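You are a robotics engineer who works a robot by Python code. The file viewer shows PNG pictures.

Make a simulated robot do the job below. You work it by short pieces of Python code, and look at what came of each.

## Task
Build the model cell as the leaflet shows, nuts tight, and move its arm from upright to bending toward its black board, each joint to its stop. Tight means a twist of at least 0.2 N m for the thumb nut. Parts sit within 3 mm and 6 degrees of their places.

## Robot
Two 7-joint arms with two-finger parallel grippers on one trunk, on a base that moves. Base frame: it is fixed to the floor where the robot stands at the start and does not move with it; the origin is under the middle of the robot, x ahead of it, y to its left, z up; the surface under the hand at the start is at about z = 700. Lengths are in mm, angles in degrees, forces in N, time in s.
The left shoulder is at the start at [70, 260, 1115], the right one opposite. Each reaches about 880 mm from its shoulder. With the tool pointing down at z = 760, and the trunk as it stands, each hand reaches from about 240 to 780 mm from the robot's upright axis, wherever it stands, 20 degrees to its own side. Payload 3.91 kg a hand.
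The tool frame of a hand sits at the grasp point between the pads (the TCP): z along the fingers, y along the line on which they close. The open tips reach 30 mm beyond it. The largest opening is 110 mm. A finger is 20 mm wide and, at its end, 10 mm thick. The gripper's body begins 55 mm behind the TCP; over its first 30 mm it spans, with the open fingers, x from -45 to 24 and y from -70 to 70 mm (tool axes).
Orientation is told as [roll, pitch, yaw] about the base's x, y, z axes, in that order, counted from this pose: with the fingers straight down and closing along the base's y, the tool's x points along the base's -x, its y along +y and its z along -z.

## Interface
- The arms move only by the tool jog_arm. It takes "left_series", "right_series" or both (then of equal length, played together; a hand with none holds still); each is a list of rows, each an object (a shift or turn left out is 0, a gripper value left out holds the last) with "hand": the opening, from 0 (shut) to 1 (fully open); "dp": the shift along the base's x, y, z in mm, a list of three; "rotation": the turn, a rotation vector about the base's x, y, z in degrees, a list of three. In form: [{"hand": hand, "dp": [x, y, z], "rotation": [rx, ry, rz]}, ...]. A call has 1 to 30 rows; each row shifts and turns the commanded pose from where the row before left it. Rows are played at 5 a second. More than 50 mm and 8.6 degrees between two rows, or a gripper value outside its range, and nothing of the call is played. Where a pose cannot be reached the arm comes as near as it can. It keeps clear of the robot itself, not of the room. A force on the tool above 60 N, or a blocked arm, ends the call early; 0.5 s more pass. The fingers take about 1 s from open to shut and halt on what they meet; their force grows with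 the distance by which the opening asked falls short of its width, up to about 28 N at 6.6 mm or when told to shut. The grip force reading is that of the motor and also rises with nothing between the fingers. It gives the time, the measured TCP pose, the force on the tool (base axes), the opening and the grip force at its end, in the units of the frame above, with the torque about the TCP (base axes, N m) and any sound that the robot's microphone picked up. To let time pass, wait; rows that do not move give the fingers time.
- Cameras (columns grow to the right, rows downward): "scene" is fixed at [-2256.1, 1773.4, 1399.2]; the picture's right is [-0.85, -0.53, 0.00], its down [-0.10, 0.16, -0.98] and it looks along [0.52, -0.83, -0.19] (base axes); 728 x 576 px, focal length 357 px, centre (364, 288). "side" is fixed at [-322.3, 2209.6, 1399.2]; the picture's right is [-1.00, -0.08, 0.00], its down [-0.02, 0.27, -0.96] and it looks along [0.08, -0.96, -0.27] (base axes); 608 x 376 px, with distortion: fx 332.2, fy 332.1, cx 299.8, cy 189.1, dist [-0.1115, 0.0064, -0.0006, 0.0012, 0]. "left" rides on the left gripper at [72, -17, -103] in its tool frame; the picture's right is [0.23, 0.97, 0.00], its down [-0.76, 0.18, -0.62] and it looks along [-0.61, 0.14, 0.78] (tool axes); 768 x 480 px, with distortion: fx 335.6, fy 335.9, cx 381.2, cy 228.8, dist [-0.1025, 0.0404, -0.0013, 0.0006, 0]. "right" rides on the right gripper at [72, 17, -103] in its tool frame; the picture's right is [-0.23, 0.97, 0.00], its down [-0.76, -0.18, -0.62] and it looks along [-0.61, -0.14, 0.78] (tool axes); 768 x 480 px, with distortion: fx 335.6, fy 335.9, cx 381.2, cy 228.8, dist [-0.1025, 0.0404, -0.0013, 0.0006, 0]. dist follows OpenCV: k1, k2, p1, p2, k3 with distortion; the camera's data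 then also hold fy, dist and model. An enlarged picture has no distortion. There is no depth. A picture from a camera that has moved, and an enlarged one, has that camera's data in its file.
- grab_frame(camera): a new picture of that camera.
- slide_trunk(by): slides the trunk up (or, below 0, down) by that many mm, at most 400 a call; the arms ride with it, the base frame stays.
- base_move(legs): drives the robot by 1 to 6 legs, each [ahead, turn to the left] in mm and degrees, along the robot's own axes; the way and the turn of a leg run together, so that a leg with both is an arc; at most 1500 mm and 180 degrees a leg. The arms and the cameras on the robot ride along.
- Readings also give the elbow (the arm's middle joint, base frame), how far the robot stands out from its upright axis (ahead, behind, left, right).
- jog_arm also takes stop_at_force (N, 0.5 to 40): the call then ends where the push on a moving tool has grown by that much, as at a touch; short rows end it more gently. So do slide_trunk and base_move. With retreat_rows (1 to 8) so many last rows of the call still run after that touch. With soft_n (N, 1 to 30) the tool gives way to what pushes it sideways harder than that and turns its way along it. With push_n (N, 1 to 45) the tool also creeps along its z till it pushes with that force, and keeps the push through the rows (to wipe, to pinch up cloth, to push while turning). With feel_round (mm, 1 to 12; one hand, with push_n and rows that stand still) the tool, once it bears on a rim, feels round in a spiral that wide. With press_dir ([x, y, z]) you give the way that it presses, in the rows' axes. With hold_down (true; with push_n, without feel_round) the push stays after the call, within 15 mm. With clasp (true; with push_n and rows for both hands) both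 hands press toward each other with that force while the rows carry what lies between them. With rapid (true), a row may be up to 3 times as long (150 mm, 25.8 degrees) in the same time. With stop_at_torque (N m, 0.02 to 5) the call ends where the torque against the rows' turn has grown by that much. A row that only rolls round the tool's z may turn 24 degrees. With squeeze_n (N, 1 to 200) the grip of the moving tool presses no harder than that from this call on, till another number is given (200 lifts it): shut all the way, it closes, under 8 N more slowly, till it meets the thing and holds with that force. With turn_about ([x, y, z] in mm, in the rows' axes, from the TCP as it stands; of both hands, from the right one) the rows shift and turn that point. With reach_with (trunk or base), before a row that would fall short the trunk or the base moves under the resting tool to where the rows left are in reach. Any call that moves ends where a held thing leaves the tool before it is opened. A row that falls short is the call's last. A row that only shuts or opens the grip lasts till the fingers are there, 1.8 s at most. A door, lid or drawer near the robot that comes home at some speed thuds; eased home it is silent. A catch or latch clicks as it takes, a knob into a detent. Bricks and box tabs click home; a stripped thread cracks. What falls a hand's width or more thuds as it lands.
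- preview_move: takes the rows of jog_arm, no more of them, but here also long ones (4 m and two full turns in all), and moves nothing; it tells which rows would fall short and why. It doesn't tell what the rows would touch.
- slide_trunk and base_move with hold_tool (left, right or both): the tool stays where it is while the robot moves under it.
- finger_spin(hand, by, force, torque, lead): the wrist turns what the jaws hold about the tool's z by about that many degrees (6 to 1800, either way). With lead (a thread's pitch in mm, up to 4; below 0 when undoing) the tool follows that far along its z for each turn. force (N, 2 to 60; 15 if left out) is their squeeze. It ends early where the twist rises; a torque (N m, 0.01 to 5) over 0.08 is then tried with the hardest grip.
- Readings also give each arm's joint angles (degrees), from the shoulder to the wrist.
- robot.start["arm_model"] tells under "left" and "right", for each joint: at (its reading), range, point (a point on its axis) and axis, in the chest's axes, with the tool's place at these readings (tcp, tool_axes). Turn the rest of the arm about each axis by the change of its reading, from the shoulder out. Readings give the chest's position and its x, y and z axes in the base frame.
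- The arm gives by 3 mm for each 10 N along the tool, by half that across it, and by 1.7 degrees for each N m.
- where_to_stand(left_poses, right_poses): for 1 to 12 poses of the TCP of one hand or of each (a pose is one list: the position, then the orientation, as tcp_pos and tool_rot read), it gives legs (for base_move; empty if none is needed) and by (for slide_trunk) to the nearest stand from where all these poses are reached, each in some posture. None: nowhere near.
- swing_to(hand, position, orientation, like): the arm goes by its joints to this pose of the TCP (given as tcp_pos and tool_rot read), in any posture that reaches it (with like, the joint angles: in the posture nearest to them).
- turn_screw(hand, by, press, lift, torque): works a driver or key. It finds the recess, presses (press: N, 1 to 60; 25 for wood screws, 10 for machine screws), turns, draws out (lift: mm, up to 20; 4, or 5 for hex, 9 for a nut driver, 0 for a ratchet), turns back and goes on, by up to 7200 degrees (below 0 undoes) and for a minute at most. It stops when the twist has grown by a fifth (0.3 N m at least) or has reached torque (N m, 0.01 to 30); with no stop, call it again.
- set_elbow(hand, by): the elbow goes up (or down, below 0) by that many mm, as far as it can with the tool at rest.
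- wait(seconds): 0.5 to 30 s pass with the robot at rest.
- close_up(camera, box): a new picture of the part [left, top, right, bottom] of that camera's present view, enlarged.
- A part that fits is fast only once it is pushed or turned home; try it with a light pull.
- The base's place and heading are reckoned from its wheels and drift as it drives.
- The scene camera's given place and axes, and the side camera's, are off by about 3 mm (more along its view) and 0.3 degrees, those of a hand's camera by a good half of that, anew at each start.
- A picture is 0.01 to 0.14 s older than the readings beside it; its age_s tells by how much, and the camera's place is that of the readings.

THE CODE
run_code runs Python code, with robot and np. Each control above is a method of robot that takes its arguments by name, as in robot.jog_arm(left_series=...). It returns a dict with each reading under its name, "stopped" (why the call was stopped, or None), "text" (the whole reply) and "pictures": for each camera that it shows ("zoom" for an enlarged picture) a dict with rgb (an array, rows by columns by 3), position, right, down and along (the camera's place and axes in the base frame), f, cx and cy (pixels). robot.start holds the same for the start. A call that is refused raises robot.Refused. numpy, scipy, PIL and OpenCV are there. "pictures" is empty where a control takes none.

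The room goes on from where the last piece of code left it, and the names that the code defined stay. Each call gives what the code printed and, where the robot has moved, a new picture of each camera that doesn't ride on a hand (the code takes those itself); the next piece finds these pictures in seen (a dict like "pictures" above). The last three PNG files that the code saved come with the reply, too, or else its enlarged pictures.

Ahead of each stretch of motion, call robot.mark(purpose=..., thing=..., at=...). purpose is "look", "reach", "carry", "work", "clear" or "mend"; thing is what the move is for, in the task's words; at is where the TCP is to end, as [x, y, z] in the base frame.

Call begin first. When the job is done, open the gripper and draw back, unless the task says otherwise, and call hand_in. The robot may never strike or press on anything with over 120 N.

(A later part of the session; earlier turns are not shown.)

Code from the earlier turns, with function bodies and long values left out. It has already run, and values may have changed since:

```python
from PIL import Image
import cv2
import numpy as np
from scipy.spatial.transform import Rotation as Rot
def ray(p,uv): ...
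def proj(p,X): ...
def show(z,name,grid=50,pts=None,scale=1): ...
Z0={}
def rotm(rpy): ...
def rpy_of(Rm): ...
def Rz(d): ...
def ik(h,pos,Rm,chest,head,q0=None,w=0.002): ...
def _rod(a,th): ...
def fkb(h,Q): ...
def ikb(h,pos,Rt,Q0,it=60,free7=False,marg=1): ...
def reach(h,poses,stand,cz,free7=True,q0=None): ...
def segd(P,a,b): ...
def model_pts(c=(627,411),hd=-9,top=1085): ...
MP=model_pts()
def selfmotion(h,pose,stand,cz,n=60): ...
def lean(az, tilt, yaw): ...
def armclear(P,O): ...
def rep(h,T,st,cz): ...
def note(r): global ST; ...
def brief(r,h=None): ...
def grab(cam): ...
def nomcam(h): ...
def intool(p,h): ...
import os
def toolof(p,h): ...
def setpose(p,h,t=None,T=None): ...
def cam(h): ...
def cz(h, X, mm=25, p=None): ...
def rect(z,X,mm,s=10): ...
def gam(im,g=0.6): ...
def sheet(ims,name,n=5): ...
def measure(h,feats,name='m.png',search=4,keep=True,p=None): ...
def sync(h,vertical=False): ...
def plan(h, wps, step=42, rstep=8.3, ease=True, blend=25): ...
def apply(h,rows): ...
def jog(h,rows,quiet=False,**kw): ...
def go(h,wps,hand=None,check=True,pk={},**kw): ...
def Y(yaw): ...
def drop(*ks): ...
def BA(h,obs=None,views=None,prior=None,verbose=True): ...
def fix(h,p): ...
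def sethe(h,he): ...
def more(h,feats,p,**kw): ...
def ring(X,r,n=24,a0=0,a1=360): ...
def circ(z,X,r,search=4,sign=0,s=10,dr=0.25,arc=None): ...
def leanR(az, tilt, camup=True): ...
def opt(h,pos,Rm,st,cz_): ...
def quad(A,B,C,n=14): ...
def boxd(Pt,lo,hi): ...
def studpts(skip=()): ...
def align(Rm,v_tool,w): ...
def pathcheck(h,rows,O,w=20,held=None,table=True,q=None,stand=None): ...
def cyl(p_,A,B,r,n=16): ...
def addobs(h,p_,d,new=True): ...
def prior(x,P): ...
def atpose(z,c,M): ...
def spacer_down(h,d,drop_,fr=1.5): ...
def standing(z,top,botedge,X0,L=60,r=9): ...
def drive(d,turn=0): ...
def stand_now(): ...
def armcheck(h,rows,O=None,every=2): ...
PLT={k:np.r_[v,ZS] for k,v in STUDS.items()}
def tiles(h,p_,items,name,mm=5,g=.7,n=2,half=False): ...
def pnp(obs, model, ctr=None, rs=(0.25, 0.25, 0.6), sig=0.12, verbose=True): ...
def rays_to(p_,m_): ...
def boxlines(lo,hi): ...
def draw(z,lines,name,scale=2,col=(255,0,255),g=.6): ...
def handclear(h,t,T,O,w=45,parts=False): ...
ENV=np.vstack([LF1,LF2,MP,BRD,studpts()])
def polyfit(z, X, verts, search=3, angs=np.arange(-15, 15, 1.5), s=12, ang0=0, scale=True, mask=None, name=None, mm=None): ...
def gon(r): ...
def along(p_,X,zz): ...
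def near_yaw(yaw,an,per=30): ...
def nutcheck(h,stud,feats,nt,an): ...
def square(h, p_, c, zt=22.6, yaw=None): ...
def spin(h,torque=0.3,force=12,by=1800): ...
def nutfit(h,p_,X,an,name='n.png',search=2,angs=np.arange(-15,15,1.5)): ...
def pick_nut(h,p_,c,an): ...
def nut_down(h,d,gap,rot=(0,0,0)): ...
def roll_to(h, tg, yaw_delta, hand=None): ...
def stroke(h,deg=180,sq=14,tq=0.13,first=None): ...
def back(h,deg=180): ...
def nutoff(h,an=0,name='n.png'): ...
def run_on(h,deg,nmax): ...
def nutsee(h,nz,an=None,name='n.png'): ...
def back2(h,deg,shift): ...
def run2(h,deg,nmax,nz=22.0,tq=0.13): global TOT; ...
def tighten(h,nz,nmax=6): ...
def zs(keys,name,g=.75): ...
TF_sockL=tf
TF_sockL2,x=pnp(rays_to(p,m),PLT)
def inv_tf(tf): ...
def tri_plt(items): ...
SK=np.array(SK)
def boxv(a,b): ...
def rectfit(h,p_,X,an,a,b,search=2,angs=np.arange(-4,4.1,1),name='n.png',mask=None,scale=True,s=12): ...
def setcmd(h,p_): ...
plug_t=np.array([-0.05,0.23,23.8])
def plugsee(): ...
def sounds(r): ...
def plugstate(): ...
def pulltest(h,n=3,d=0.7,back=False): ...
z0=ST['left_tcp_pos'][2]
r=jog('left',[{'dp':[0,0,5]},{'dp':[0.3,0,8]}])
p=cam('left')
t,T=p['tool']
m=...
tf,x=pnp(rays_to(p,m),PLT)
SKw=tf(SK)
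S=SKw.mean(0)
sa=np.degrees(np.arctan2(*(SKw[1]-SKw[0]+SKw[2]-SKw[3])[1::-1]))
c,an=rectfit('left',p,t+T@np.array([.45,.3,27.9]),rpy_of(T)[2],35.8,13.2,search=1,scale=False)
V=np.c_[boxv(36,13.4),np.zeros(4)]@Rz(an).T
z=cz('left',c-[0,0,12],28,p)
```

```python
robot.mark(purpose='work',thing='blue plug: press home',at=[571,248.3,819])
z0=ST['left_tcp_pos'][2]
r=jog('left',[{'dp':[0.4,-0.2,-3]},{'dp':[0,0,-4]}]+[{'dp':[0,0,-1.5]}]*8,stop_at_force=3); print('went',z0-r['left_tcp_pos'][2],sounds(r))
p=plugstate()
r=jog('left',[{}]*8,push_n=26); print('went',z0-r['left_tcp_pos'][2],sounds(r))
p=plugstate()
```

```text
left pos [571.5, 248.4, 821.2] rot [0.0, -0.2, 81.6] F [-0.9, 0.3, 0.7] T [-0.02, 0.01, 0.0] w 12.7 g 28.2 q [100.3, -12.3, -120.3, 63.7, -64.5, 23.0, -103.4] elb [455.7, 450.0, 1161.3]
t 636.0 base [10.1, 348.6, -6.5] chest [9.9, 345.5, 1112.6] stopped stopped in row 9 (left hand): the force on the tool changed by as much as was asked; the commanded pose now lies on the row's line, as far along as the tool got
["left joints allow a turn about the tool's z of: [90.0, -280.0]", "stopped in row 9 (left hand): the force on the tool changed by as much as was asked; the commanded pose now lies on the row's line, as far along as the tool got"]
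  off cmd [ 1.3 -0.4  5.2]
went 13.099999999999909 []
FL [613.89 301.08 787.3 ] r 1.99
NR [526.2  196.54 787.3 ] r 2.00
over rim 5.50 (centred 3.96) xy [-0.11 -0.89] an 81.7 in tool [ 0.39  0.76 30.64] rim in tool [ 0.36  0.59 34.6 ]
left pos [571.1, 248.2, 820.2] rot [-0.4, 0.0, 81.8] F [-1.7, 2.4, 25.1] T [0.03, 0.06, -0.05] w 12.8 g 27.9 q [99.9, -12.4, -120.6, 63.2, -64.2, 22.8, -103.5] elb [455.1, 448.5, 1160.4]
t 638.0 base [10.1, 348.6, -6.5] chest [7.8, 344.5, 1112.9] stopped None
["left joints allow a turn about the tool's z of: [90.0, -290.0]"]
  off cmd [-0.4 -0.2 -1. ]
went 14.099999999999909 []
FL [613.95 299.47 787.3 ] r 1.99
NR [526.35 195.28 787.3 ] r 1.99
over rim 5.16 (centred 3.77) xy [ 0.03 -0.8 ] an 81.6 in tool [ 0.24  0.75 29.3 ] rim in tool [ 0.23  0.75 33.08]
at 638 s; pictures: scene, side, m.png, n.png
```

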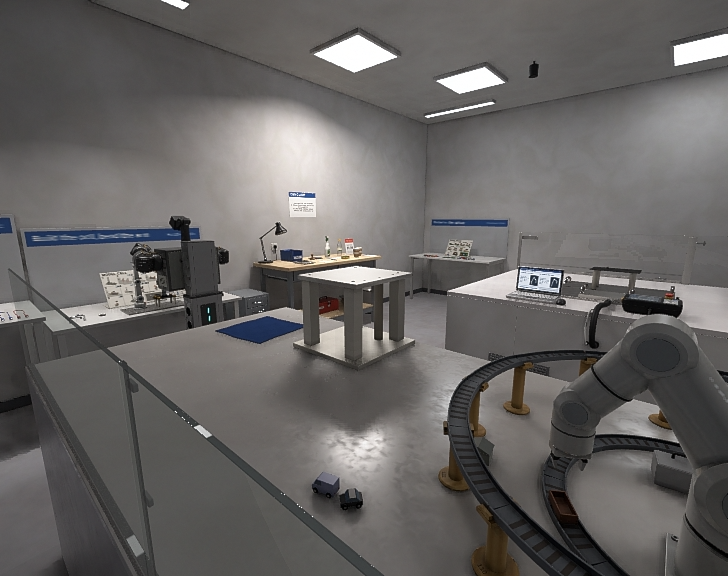

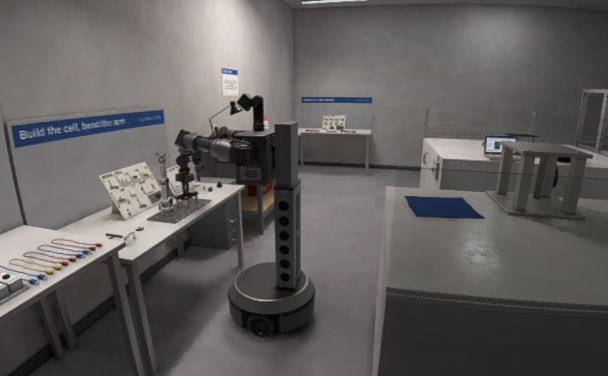

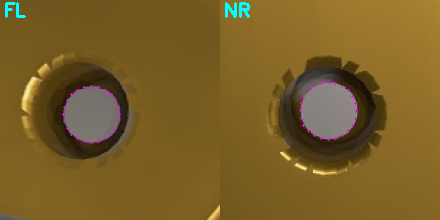

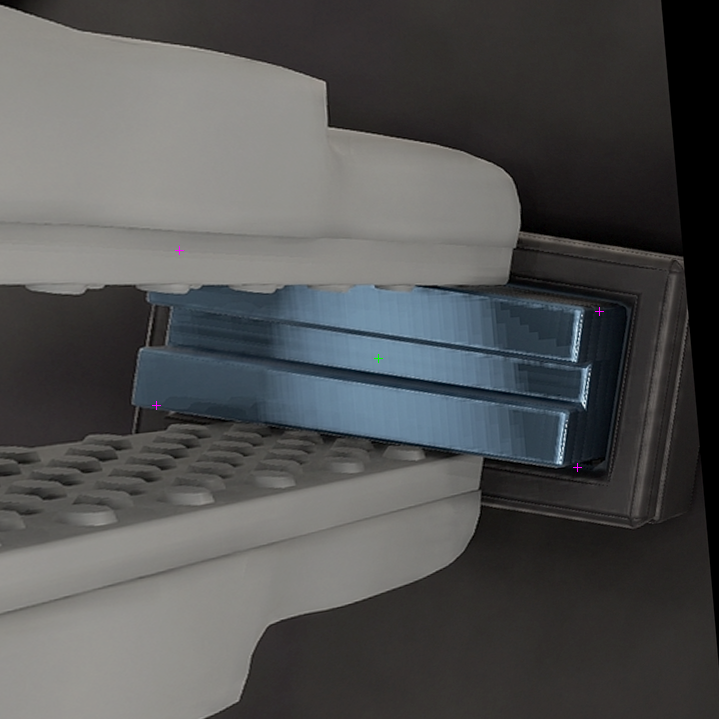

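```python
def relax(h):
    # drops a standing push: a first short row that ends on the change of force sets the aim to the measured pose
    F=ST[h+'_force'][2]; d=max(0,F/2.15); n=max(1,int(np.ceil(d/5)))
    r=jog(h,[{'dp':[0,0,d/n]}]*n+[{}]*2,quiet=True); sync(h); print('relaxed',r.get(h+'_mean force'),r[h+'_tcp_pos']); return r
robot.mark(purpose='work',thing='blue plug: light pull',at=[571,248.2,822])
F=ST['left_force'][2]; d=F/2.15
r=jog('left',[{'dp':[0,0,d/3]}]*3+[{'dp':[0,0,1]}]*2+[{}]*3,quiet=True); print(r.get('left_mean force'),r['left_tcp_pos'],sounds(r)); sync('left')
p=plugstate()
```

```text
[0.07, 0.42, -0.22] [571.0, 248.2, 821.5] []
FL [614.09 299.78 787.3 ] r 1.99
NR [526.29 195.57 787.3 ] r 1.99
over rim 6.71 (centred 6.10) xy [-0.81 -0.41] an 81.6 in tool [ 0.45  0.76 28.99] rim in tool [ 0.28 -0.04 35.09]
at 640 s; pictures: scene, side, m.png, n.png
```

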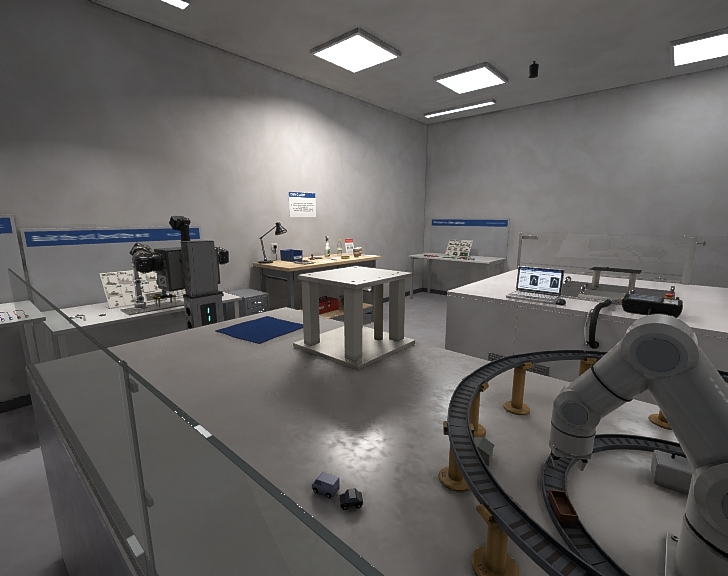

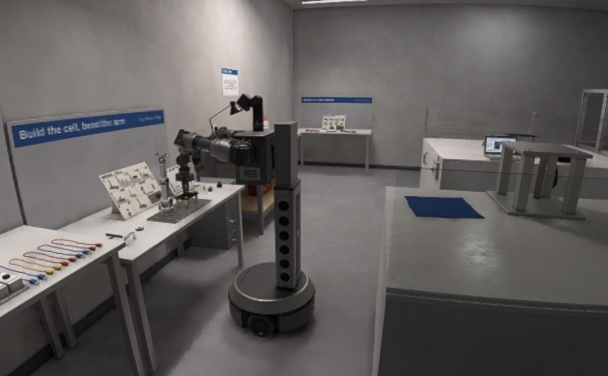

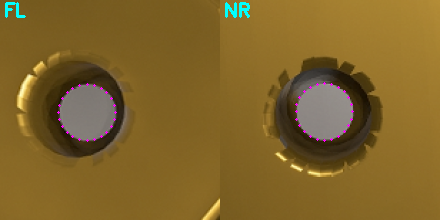

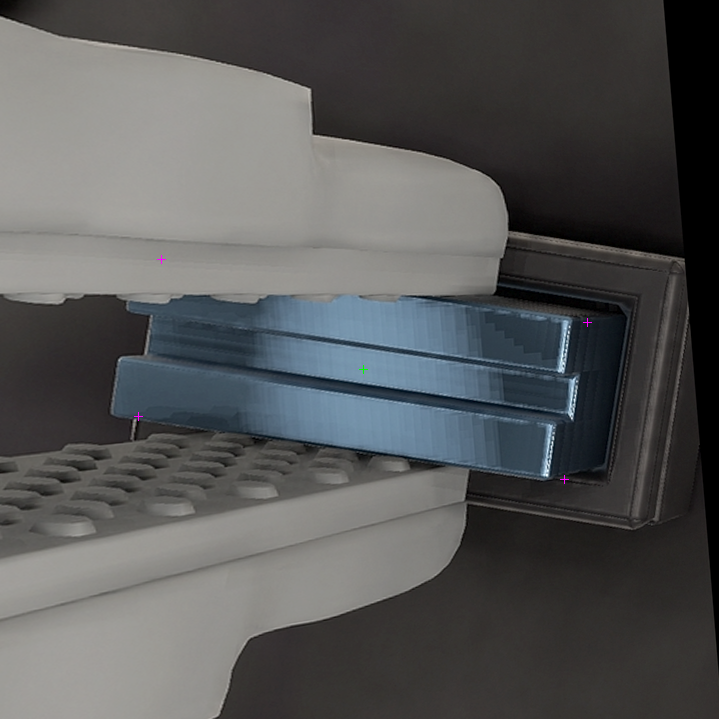

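```python
a1=np.radians(81.04); ey=np.array([np.cos(a1),np.sin(a1),0]); ex=np.array([np.sin(a1),-np.cos(a1),0]); S0=SK.mean(0)
def loc(z,tf,q,d):
    o,dd=ray(z,q); iv=inv_tf(tf); o2=iv(o); d2=iv(o+dd)-o2; X=o2+d2*(S0[2]-d-o2[2])/d2[2]; return np.array([(X-S0)@ex,(X-S0)@ey])
ims=[]
for k,tf_ in (('sockL',TF_sockL),('sockL2',TF_sockL2)):
    z=Z0[k]; g=np.asarray(z['rgb']).astype(np.float32); g=np.clip((g/ np.percentile(g[100:400,200:600],99))**.6*255,0,255).astype(np.uint8); ims.append(cv2.resize(g[:,120:660],None,fx=1.8,fy=1.8,interpolation=cv2.INTER_CUBIC))
Image.fromarray(np.hstack(ims)).save('c.png')
for d in (3,4,5,6,8,10):
    print(d,'view1 +x wall',loc(Z0['sockL'],TF_sockL,(450,262),d),'-y wall',loc(Z0['sockL'],TF_sockL,(275,390),d),'| view2 -x wall',loc(Z0['sockL2'],TF_sockL2,(370,272),d),'+y wall',loc(Z0['sockL2'],TF_sockL2,(217,125),d))
```

```text
3 view1 +x wall [6.95 2.77] -y wall [  0.68 -18.82] | view2 -x wall [-7.69  0.63] +y wall [ 0.14 18.32]
4 view1 +x wall [7.5  2.75] -y wall [  1.19 -18.99] | view2 -x wall [-8.02  0.86] +y wall [-0.13 18.7 ]
5 view1 +x wall [8.05 2.73] -y wall [  1.69 -19.15] | view2 -x wall [-8.35  1.1 ] +y wall [-0.4  19.07]
6 view1 +x wall [8.6 2.7] -y wall [  2.2  -19.32] | view2 -x wall [-8.68  1.33] +y wall [-0.67 19.44]
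8 view1 +x wall [9.69 2.66] -y wall [  3.21 -19.66] | view2 -x wall [-9.35  1.8 ] +y wall [-1.21 20.19]
10 view1 +x wall [10.79  2.61] -y wall [  4.22 -19.99] | view2 -x wall [-10.01   2.26] +y wall [-1.75 20.94]
at 640 s; pictures: c.png
```

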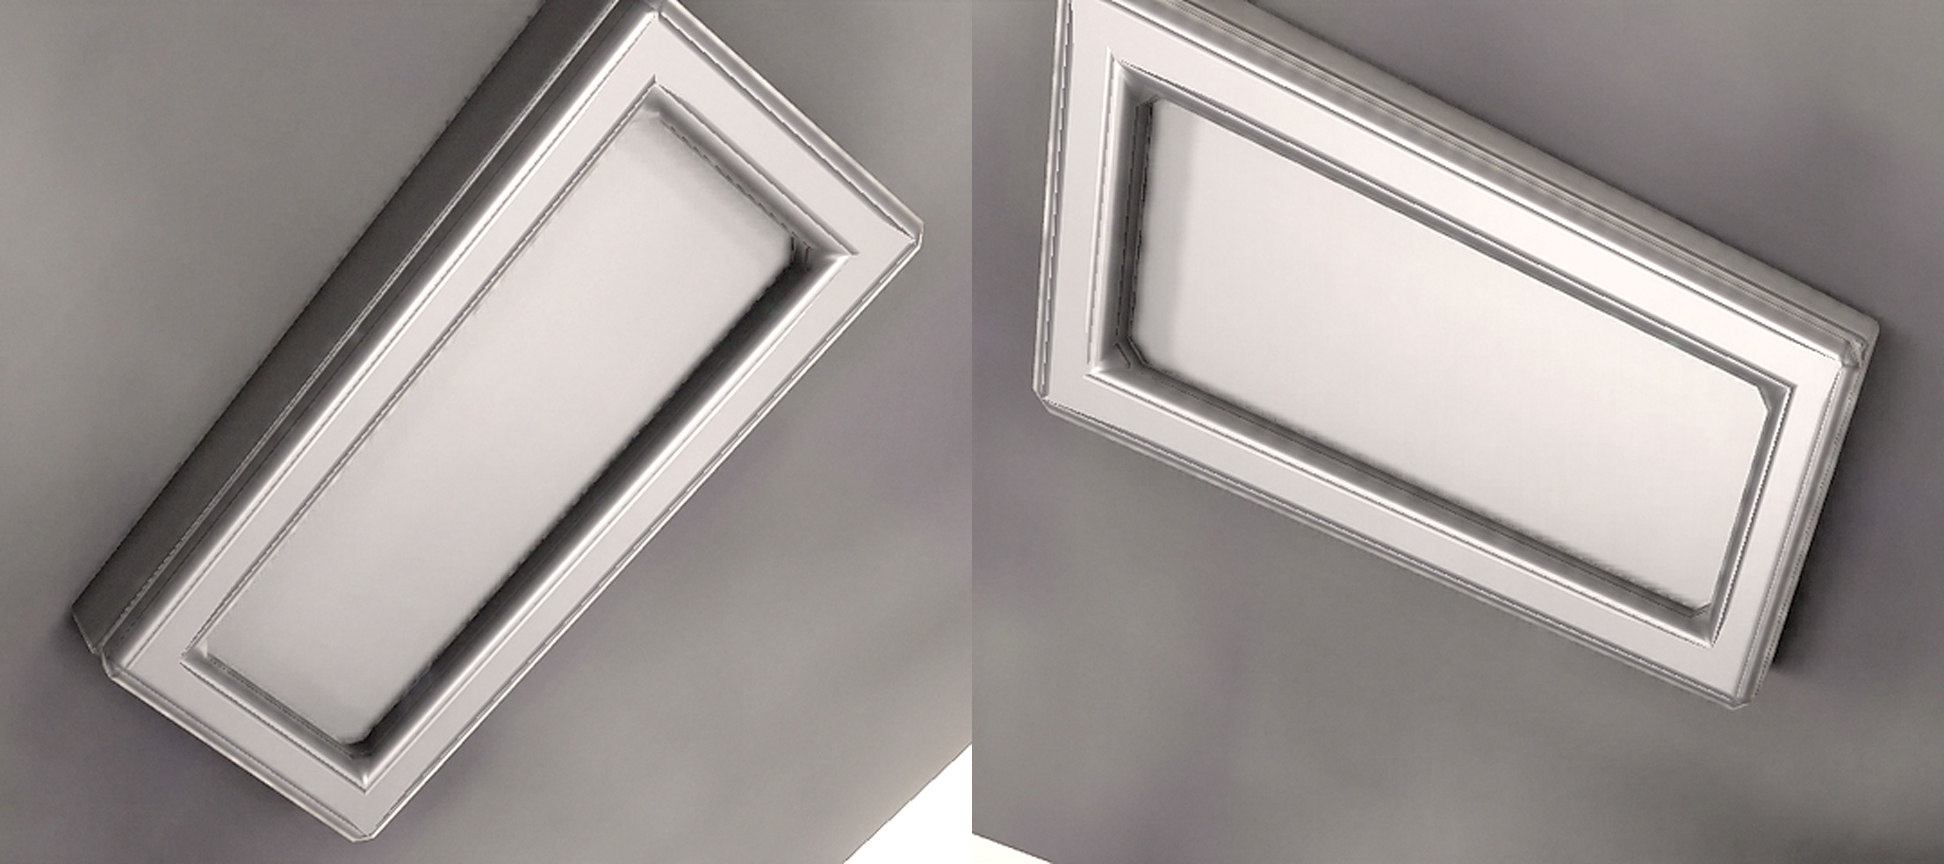

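```python
robot.mark(purpose='mend',thing='blue plug: lift clear and press again',at=[571,248.2,838])
r=jog('left',[{'dp':[0,0,6]},{'dp':[0,0,11]}],quiet=True)
def plugdelta(show_=True):
    p=cam('left'); t,T=p['tool']
    m=measure('left',{k:(PLT[k]+[1,3,0],2.0,0,.35) for k in ('FL','FR','NR') if 8<proj(p,PLT[k]+[1,3,0])[1]},p=p,search=3,keep=False)
    tf,x=pnp(rays_to(p,m),PLT,verbose=False); SKw=tf(SK); S=SKw.mean(0)
    c=t+T@plug_t; an=rpy_of(T)[2]
    print('delta',S[:2]-c[:2],'gap %.2f'%(c[2]-12-S[2]),rpy_of(T))
    V=np.c_[boxv(35.8,13.2),np.zeros(4)]@Rz(an).T
    z=cz('left',c-[0,0,10],26,p); z['rgb']=gam(z['rgb'],.6); show(z,'c.png',pts=np.r_[SKw,c+V,c+V-[0,0,12]],scale=1.6); return S[:2]-c[:2],c[2]-12-S[2]
p=cam('left'); t,T=p['tool']
c,an=rectfit('left',p,t+T@np.array([0,.3,26.5]),rpy_of(T)[2],35.8,13.2,search=1.2,scale=False); plug_t=T.T@(c-t); print(plug_t,an-rpy_of(T)[2])
d,gap=plugdelta()
```

```text
[-0.32  0.32 26.5 ] 0.15600128050589035
FL [614.12 297.86 787.3 ] r 1.96
NR [527.74 195.02 787.3 ] r 1.97
delta [ 0.78 -0.1 ] gap 13.62 [-0.13  0.03 81.62]
at 641 s; pictures: scene, side, n.png, m.png, c.png
```

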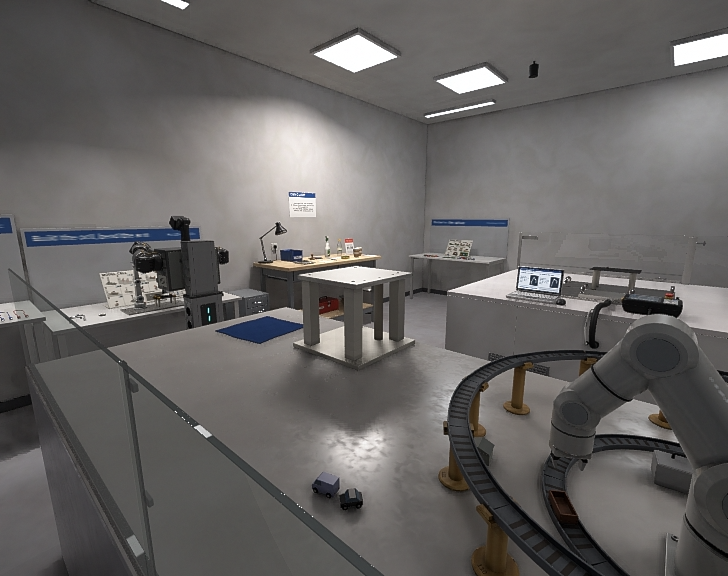

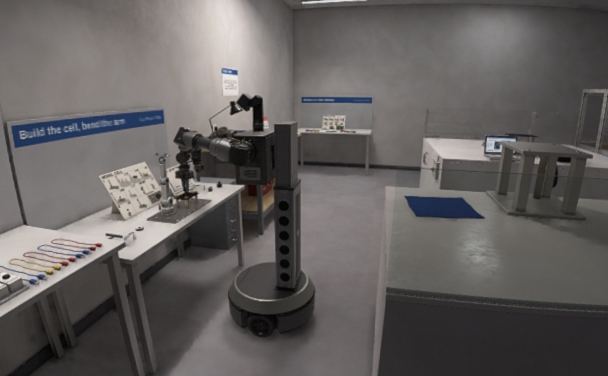

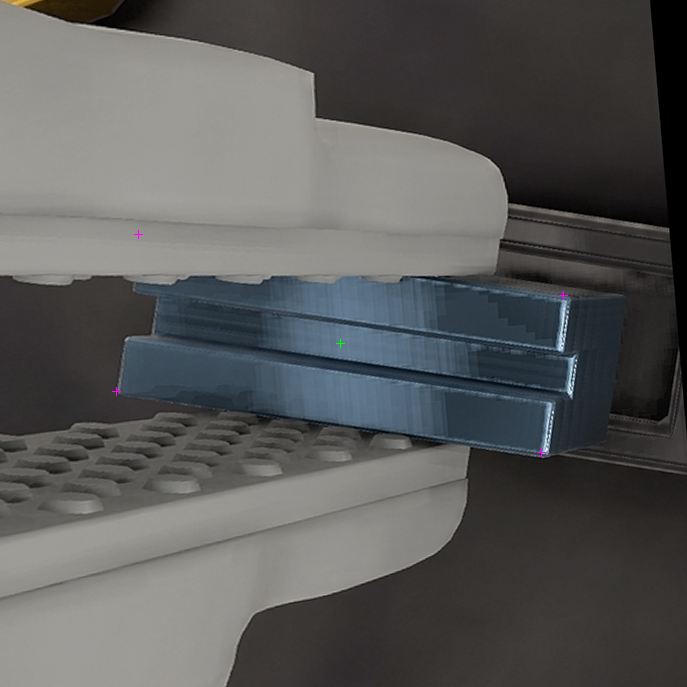

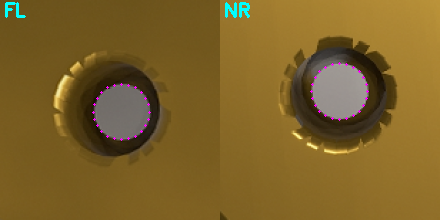

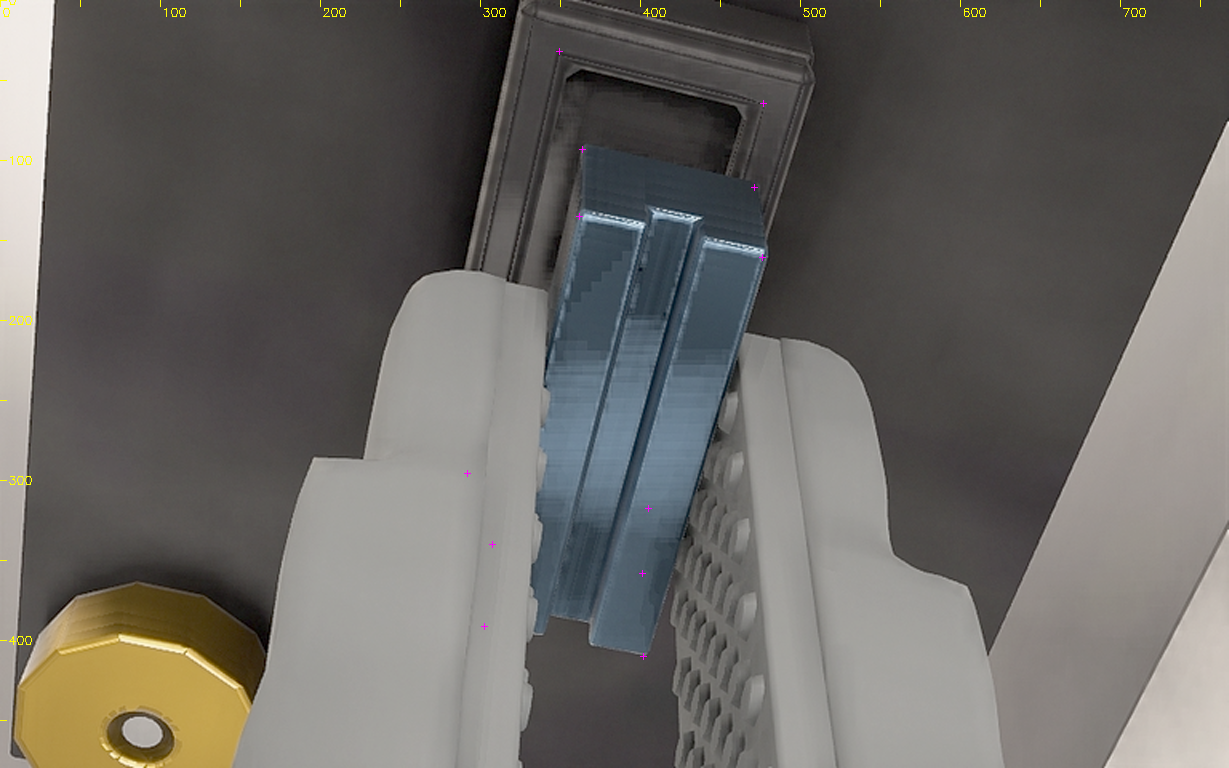

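```python
robot.mark(purpose='work',thing='blue plug: press home',at=[571.5,248,820])
r=jog('left',[{'dp':[d[0],d[1],-5]},{'dp':[0,0,-(gap-6.5)]}],quiet=True)
d,gap=plugdelta()
r=jog('left',[{'dp':[d[0],d[1],-1]}]+[{'dp':[0,0,-1.2]}]*8,stop_at_force=3,quiet=True)
d,gap=plugdelta()
r=jog('left',[{}]*8,push_n=20); print(sounds(r))
d,gap=plugdelta()
F=r['left_force'][2]
r=jog('left',[{'dp':[0,0,(F-3)/2.15/2]}]*2+[{}]*3,quiet=True); print(r.get('left_mean force')); d,gap=plugdelta(); g0=gap
for i in range(5):
    r=jog('left',[{'dp':[0,0,0.6]}]+[{}]*3,quiet=True); f=r.get('left_mean force'); print(i,f); d,gap=plugdelta()
    if f[2]<-1.4 or gap-g0>0.7: break
```

```text
FL [615.48 299.88 787.3 ] r 1.98
NR [528.41 196.39 787.3 ] r 1.98
delta [-0.7  -0.98] gap 1.20 [-0.16 -0.17 81.53]
left pos [570.4, 248.8, 822.4] rot [-0.3, 0.0, 81.7] F [0.3, 1.8, 0.7] T [0.02, -0.02, -0.03] w 12.7 g 28.4 q [100.5, -12.3, -120.2, 64.0, -64.5, 22.9, -103.2] elb [455.8, 449.6, 1160.2]
t 643.1 base [10.1, 348.6, -6.5] chest [9.5, 345.2, 1112.8] stopped stopped in row 6 (left hand): the force on the tool changed by as much as was asked; the commanded pose now lies on the row's line, as far along as the tool got
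["left joints allow a turn about the tool's z of: [90.0, -280.0]", "stopped in row 6 (left hand): the force on the tool changed by as much as was asked; the commanded pose now lies on the row's line, as far along as the tool got"]
  off cmd [-0.68  1.68  6.62]
FL [613.31 298.07 787.3 ] r 1.97
NR [526.5  194.91 787.3 ] r 1.98
delta [-0.28 -0.47] gap -2.29 [-0.07 -0.06 81.57]
left pos [571.0, 248.7, 819.6] rot [-0.4, -0.1, 81.7] F [-1.5, 5.6, 19.4] T [0.11, 0.05, -0.05] w 12.7 g 28.5 q [100.0, -12.6, -120.6, 63.2, -64.3, 22.7, -103.4] elb [454.0, 448.8, 1160.0]
t 645.0 base [10.1, 348.6, -6.5] chest [8.3, 345.7, 1112.4] stopped None
["left joints allow a turn about the tool's z of: [90.0, -290.0]"]
  off cmd [ 0.6 -0.1 -2.8]
[]
FL [613.25 299.27 787.3 ] r 1.98
NR [525.98 195.54 787.3 ] r 1.99
delta [-0.27 -0.44] gap -5.50 [-0.38 -0.15 81.64]
[-0.19, 3.75, 2.56]
FL [614.2  299.78 787.3 ] r 1.97
NR [527.18 196.28 787.3 ] r 1.98
delta [-0.47 -0.43] gap -5.37 [-0.09 -0.24 81.58]
0 [1.28, 2.21, 2.76]
FL [614.25 299.73 787.3 ] r 1.97
NR [527.2  196.25 787.3 ] r 1.99
delta [-0.41 -0.47] gap -5.40 [-0.2  -0.16 81.61]
1 [0.05, 1.39, 0.57]
FL [614.22 299.82 787.3 ] r 1.97
NR [527.15 196.29 787.3 ] r 1.98
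delta [-0.42 -0.5 ] gap -5.37 [-0.07 -0.12 81.56]
2 [-0.17, 2.72, -1.22]
FL [614.19 299.79 787.3 ] r 1.98
NR [527.14 196.26 787.3 ] r 1.98
delta [-0.5  -0.44] gap -5.10 [-0.05 -0.31 81.6 ]
3 [0.12, 3.01, -1.06]
FL [614.18 299.86 787.3 ] r 1.97
NR [527.12 196.3  787.3 ] r 1.98
delta [-0.54 -0.43] gap -5.02 [-0.06 -0.32 81.6 ]
4 [0.67, 2.53, -0.98]
FL [614.35 299.45 787.3 ] r 1.98
NR [527.06 195.91 787.3 ] r 1.99
delta [-0.09 -0.51] gap -4.67 [-0.15 -0.25 81.49]
at 651 s; pictures: scene, side, m.png, c.png
```

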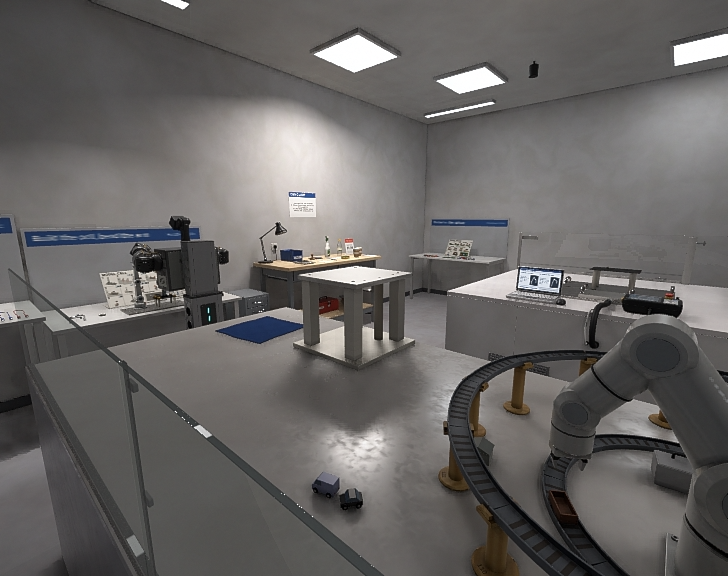

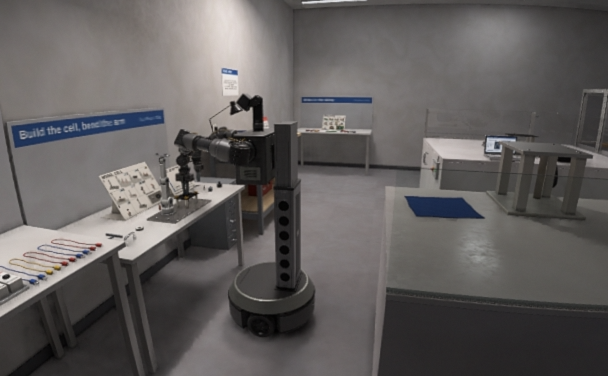

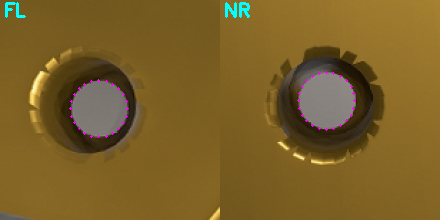

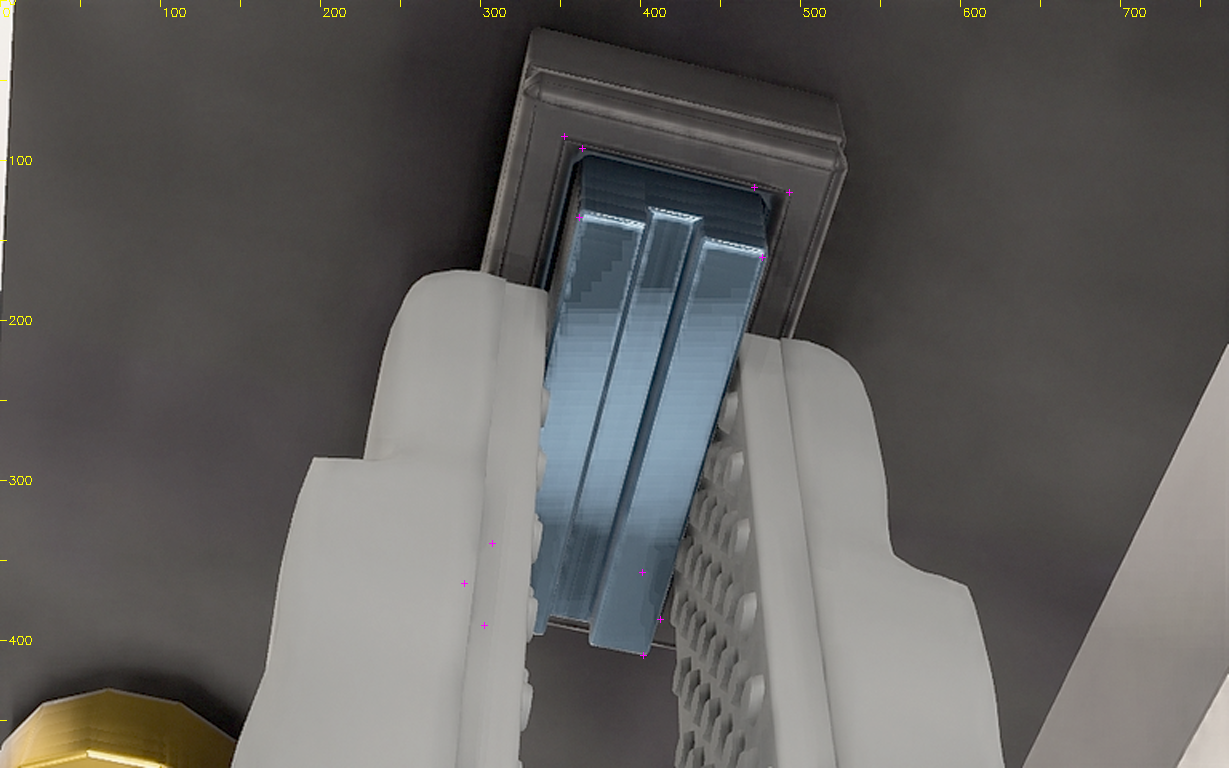

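```python
robot.mark(purpose='carry',thing='blue plug: rest it in its socket',at=[571,249,820])
r=jog('left',[{'dp':[0,0.7,-0.6]},{'dp':[0,0.6,-1.0]}]+[{}]*2,quiet=True); print(r.get('left_mean force')); d,gap=plugdelta()
robot.mark(purpose='clear',thing='blue plug',at=[568,250,858])
r=jog('left',[{'hand':30/110}],quiet=True); sync('left',True)
p=cam('left'); z=cz('left',np.array([571,248,790]),26,p); z['rgb']=gam(z['rgb'],.6); show(z,'c.png')
rowsL=plan('left',[((566,250,860),Y(81.6)),((464,380,864),Y(84)),((490,560,855),Y(87)),((620,780,825),Y(90)),((644.5,810,800),Y(90.7))])
print(len(rowsL)); pathcheck('left',rowsL,ENV,w=30); armcheck('left',rowsL); tx=robot.preview_move(left_series=rowsL)['text']; print(tx[:300])
st,cz_=stand_now()
for yw in (90,270): print(yw,opt('left',[644.5,810,760],Y(yw),st,cz_))
for yw in (171,-9):
    for ln in (0,10,15):
        Rp=Rot.from_rotvec(np.radians(-ln)*np.array([np.cos(np.radians(-9)),np.sin(np.radians(-9)),0])).as_matrix()@Y(yw); pos=np.array([611,511,750])-Rp[:,2]*20
        print(yw,ln,pos,opt('left',pos,Rp,st,cz_),{k:round(v) for k,v in handclear('left',pos,Rp,MP,30,True).items()})
```

```text
[0.0, 1.24, 1.09]
FL [614.09 299.89 787.3 ] r 1.99
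NR [526.65 195.74 787.3 ] r 1.99
delta [-0.11 -0.53] gap -5.41 [-0.18 -0.1  81.59]
18
clearance along path [35, 49, 43, 45, 63, 68, 68, 72, 87, 89, 93, 108, 132, 162, 195, 230, 262, 277]
arm clearance ['47..63', '52..61', '62..62', '67..67', '85..86', '127..127', '178..180', '232..244', '285..310', '296..324']
every row is in reach
90 [  80.   47.  -90.   50.  -81.   -1. -171.] [ 101.   42. -145.   64.  -48.   27. -145.] elb z 1066-1144 cl 301..331
270 [ 80.  47. -90.  50. -81.  -1.   9.] [  99.   43. -138.   62.  -54.   24.   31.] elb z 1066-1134 cl 302..332
171 0 [611. 511. 770.] [ 83.  27. -93.  79. -83.  -5. -40.] [ 105.   17. -142.   87.  -43.   17.  -22.] elb z 1068-1188 cl 27..31 {'fing': 45, 'body': 17, 'cam': 73, 'wrist': 32}
171 10 [611.54 514.43 769.7 ] [ 77.  31. -81.  78. -83.  -4. -48.] [ 100.   27. -130.   86.  -47.   16.  -31.] elb z 1039-1155 cl 62..62 {'fing': 48, 'body': 32, 'cam': 95, 'wrist': 58}
171 15 [611.81 516.11 769.32] [ 73.  33. -75.  77. -83.  -3. -52.] [  98.   31. -125.   86.  -46.   18.  -34.] elb z 1025-1141 cl 75..75 {'fing': 49, 'body': 39, 'cam': 106, 'wrist': 71}
-9 0 [611. 511. 770.] [ 85.  26. -97.  80. -80.  -3. 141.] [  98.   23. -123.   84.  -61.   10.  150.] elb z 1078-1144 cl 27..31 {'fing': 45, 'body': 17, 'cam': 83, 'wrist': 32}
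-9 10 [611.54 514.43 769.7 ] [ 79.  32. -86.  79. -79.  -1. 134.] [  94.   30. -115.   84.  -59.   11.  143.] elb z 1052-1121 cl 62..62 {'fing': 48, 'body': 32, 'cam': 98, 'wrist': 58}
-9 15 [611.81 516.11 769.32] [ 76.  34. -80.  78. -80.  -0. 130.] [  90.   33. -110.   83.  -59.   13.  139.] elb z 1037-1105 cl 75..75 {'fing': 49, 'body': 39, 'cam': 106, 'wrist': 71}
at 652 s; pictures: scene, side, m.png, c.png
```

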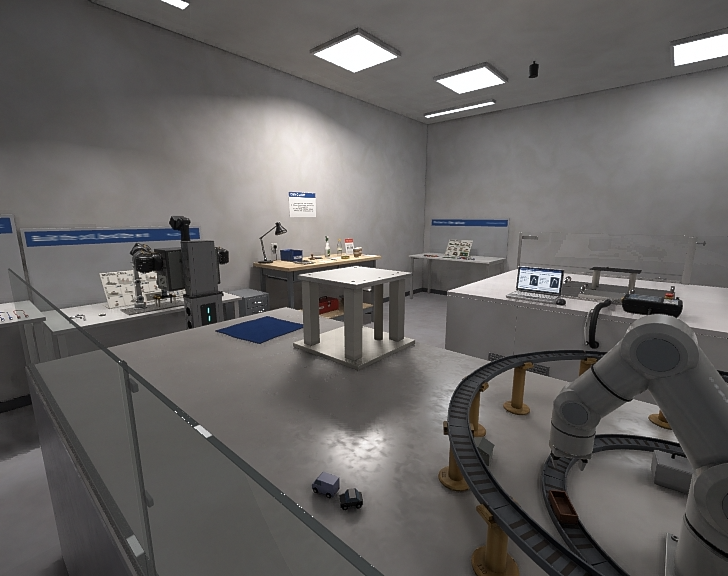

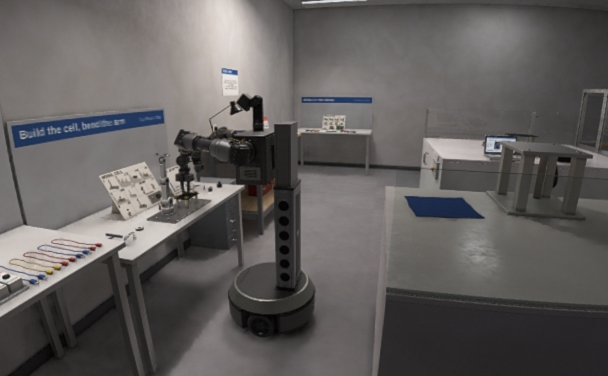

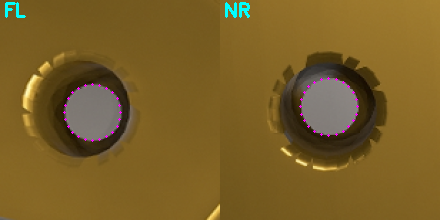

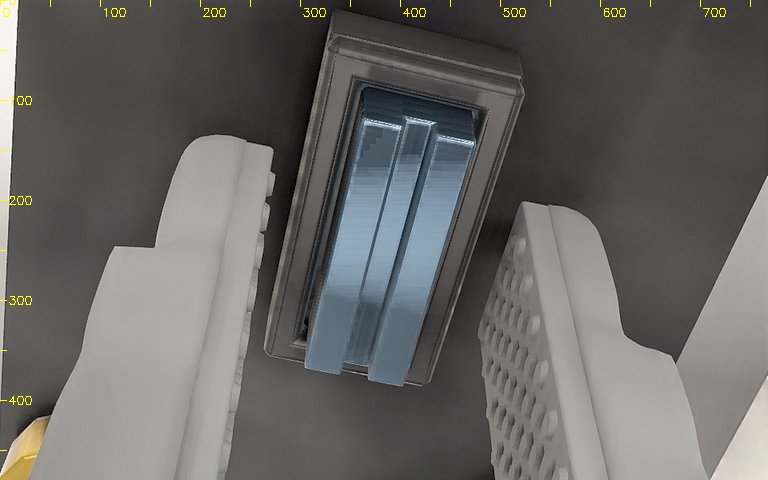

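```python
def HR(yaw,ln):
    # upright yaw, wrist leaning by ln toward azimuth yaw-90 (about the line of the handle's bar)
    a=np.radians(yaw); return Rot.from_rotvec(np.radians(ln)*np.array([np.cos(a),np.sin(a),0])).as_matrix()@Y(yaw)
print(-HR(171,8)[:,2],-HR(90.7,8)[:,2])
Rp=HR(90.7,8); pos=np.array([644.5,810,738])-Rp[:,2]*20; print(opt('left',pos,Rp,st,cz_))
robot.mark(purpose='reach',thing='left handle',at=[647,810,758])
rowsL=plan('left',[((566,250,860),Y(81.6)),((464,380,864),Y(84)),((490,560,855),Y(88)),((620,780,825),HR(90.7,6)),(pos+[0,0,42],Rp)])
tx=robot.preview_move(left_series=rowsL+[{'dp':[0,0,-42]}])['text']; print(tx[:300]); assert 'every row is in reach' in tx
r=jog('left',rowsL)
p=cam('left'); pLH=p; show(p,'a.png')
z=cz('left',np.array([644.5,805,720]),42,p); Z0['Lh_c']=z; show(z,'c.png',scale=1.5)
```

```text
[0.02 0.14 0.99] [0.14 0.   0.99]
[  84.   31. -115.   22.  -82.   24.  179.] [  95.   35. -146.   48.  -57.   40. -153.] elb z 1063-1116 cl 252..283
every row is in reach
left pos [646.8, 810.2, 799.1] rot [7.8, 0.2, 90.7] F [-0.3, 0.3, -0.8] T [0.01, -0.01, -0.03] w 29.7 g 0.2 q [98.2, 36.6, -138.1, 47.6, -68.2, 35.9, -160.5] elb [445.0, 767.7, 1130.6]
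t 656.4 base [10.1, 348.6, -6.5] chest [10.5, 344.8, 1110.8] stopped None
["left joints allow a turn about the tool's z of: [20.0, -340.0]"]
  off cmd [-0.48  0.17 -0.71]
at 656 s; pictures: scene, side, a.png, c.png
```

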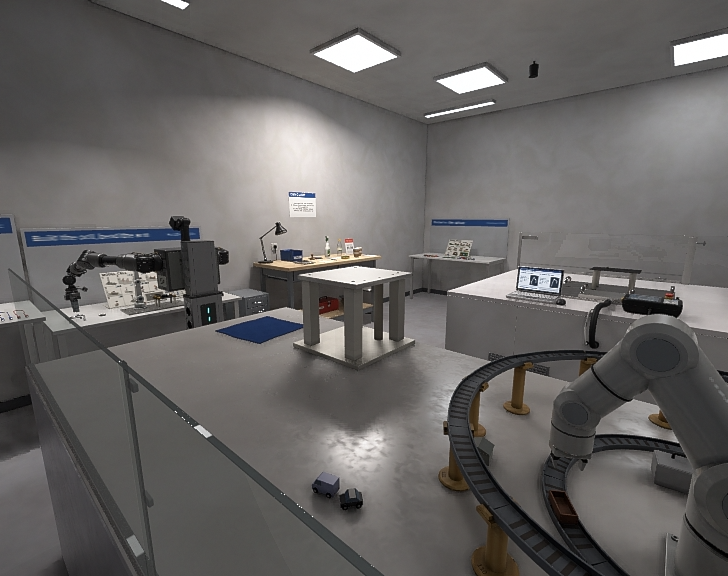

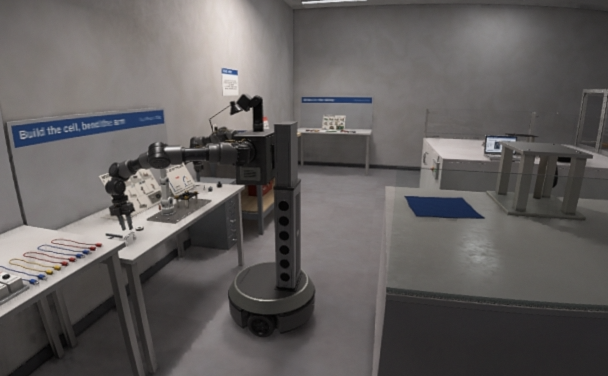

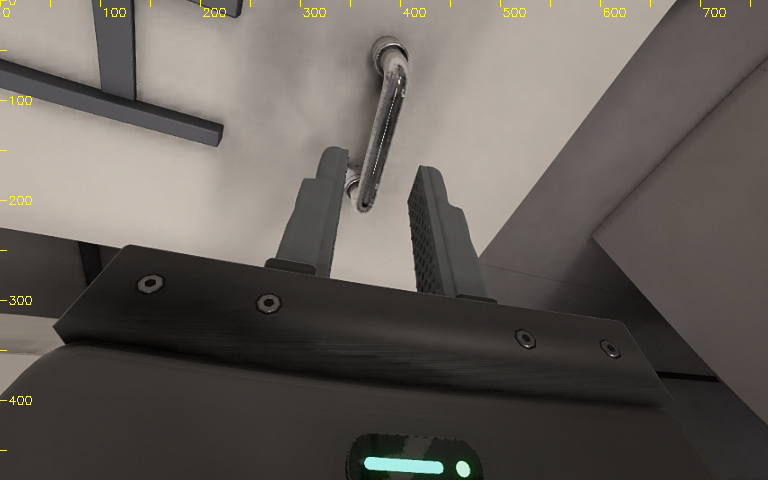

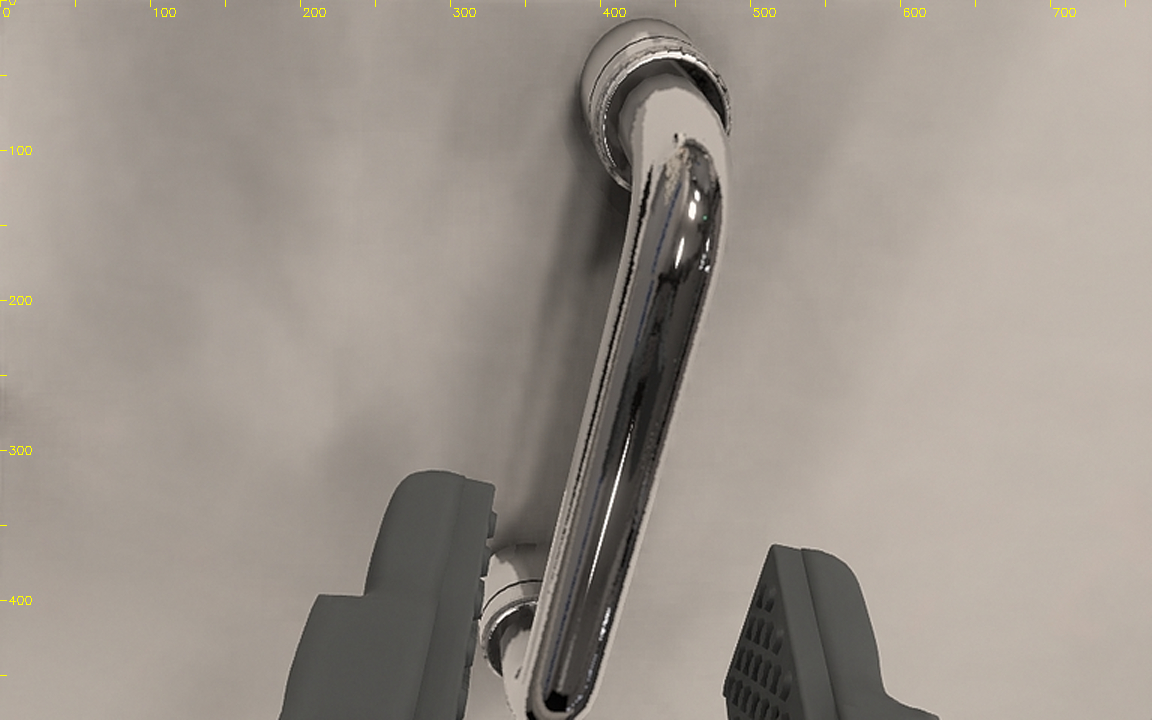

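```python
pRH=cam('right')
zA=cz('left',np.array([645,771,708]),13,pLH); zB=cz('left',np.array([644,850,720]),19,pLH)
zC=cz('right',np.array([672,-106,708]),13,pRH); zD=cz('right',np.array([602,-144,720]),19,pRH)
ims=[]
for z in (zA,zB,zC,zD):
    show(z,'t.png'); ims.append(np.array(Image.open('t.png')))
os.remove('t.png'); sheet(ims,'c.png',2); print([z['position'] for z in (zA,zC)])
```

```text
[array([679.24, 737.98, 897.44]), array([ 705.65, -107.55,  906.31])]
at 656 s; pictures: c.png
```

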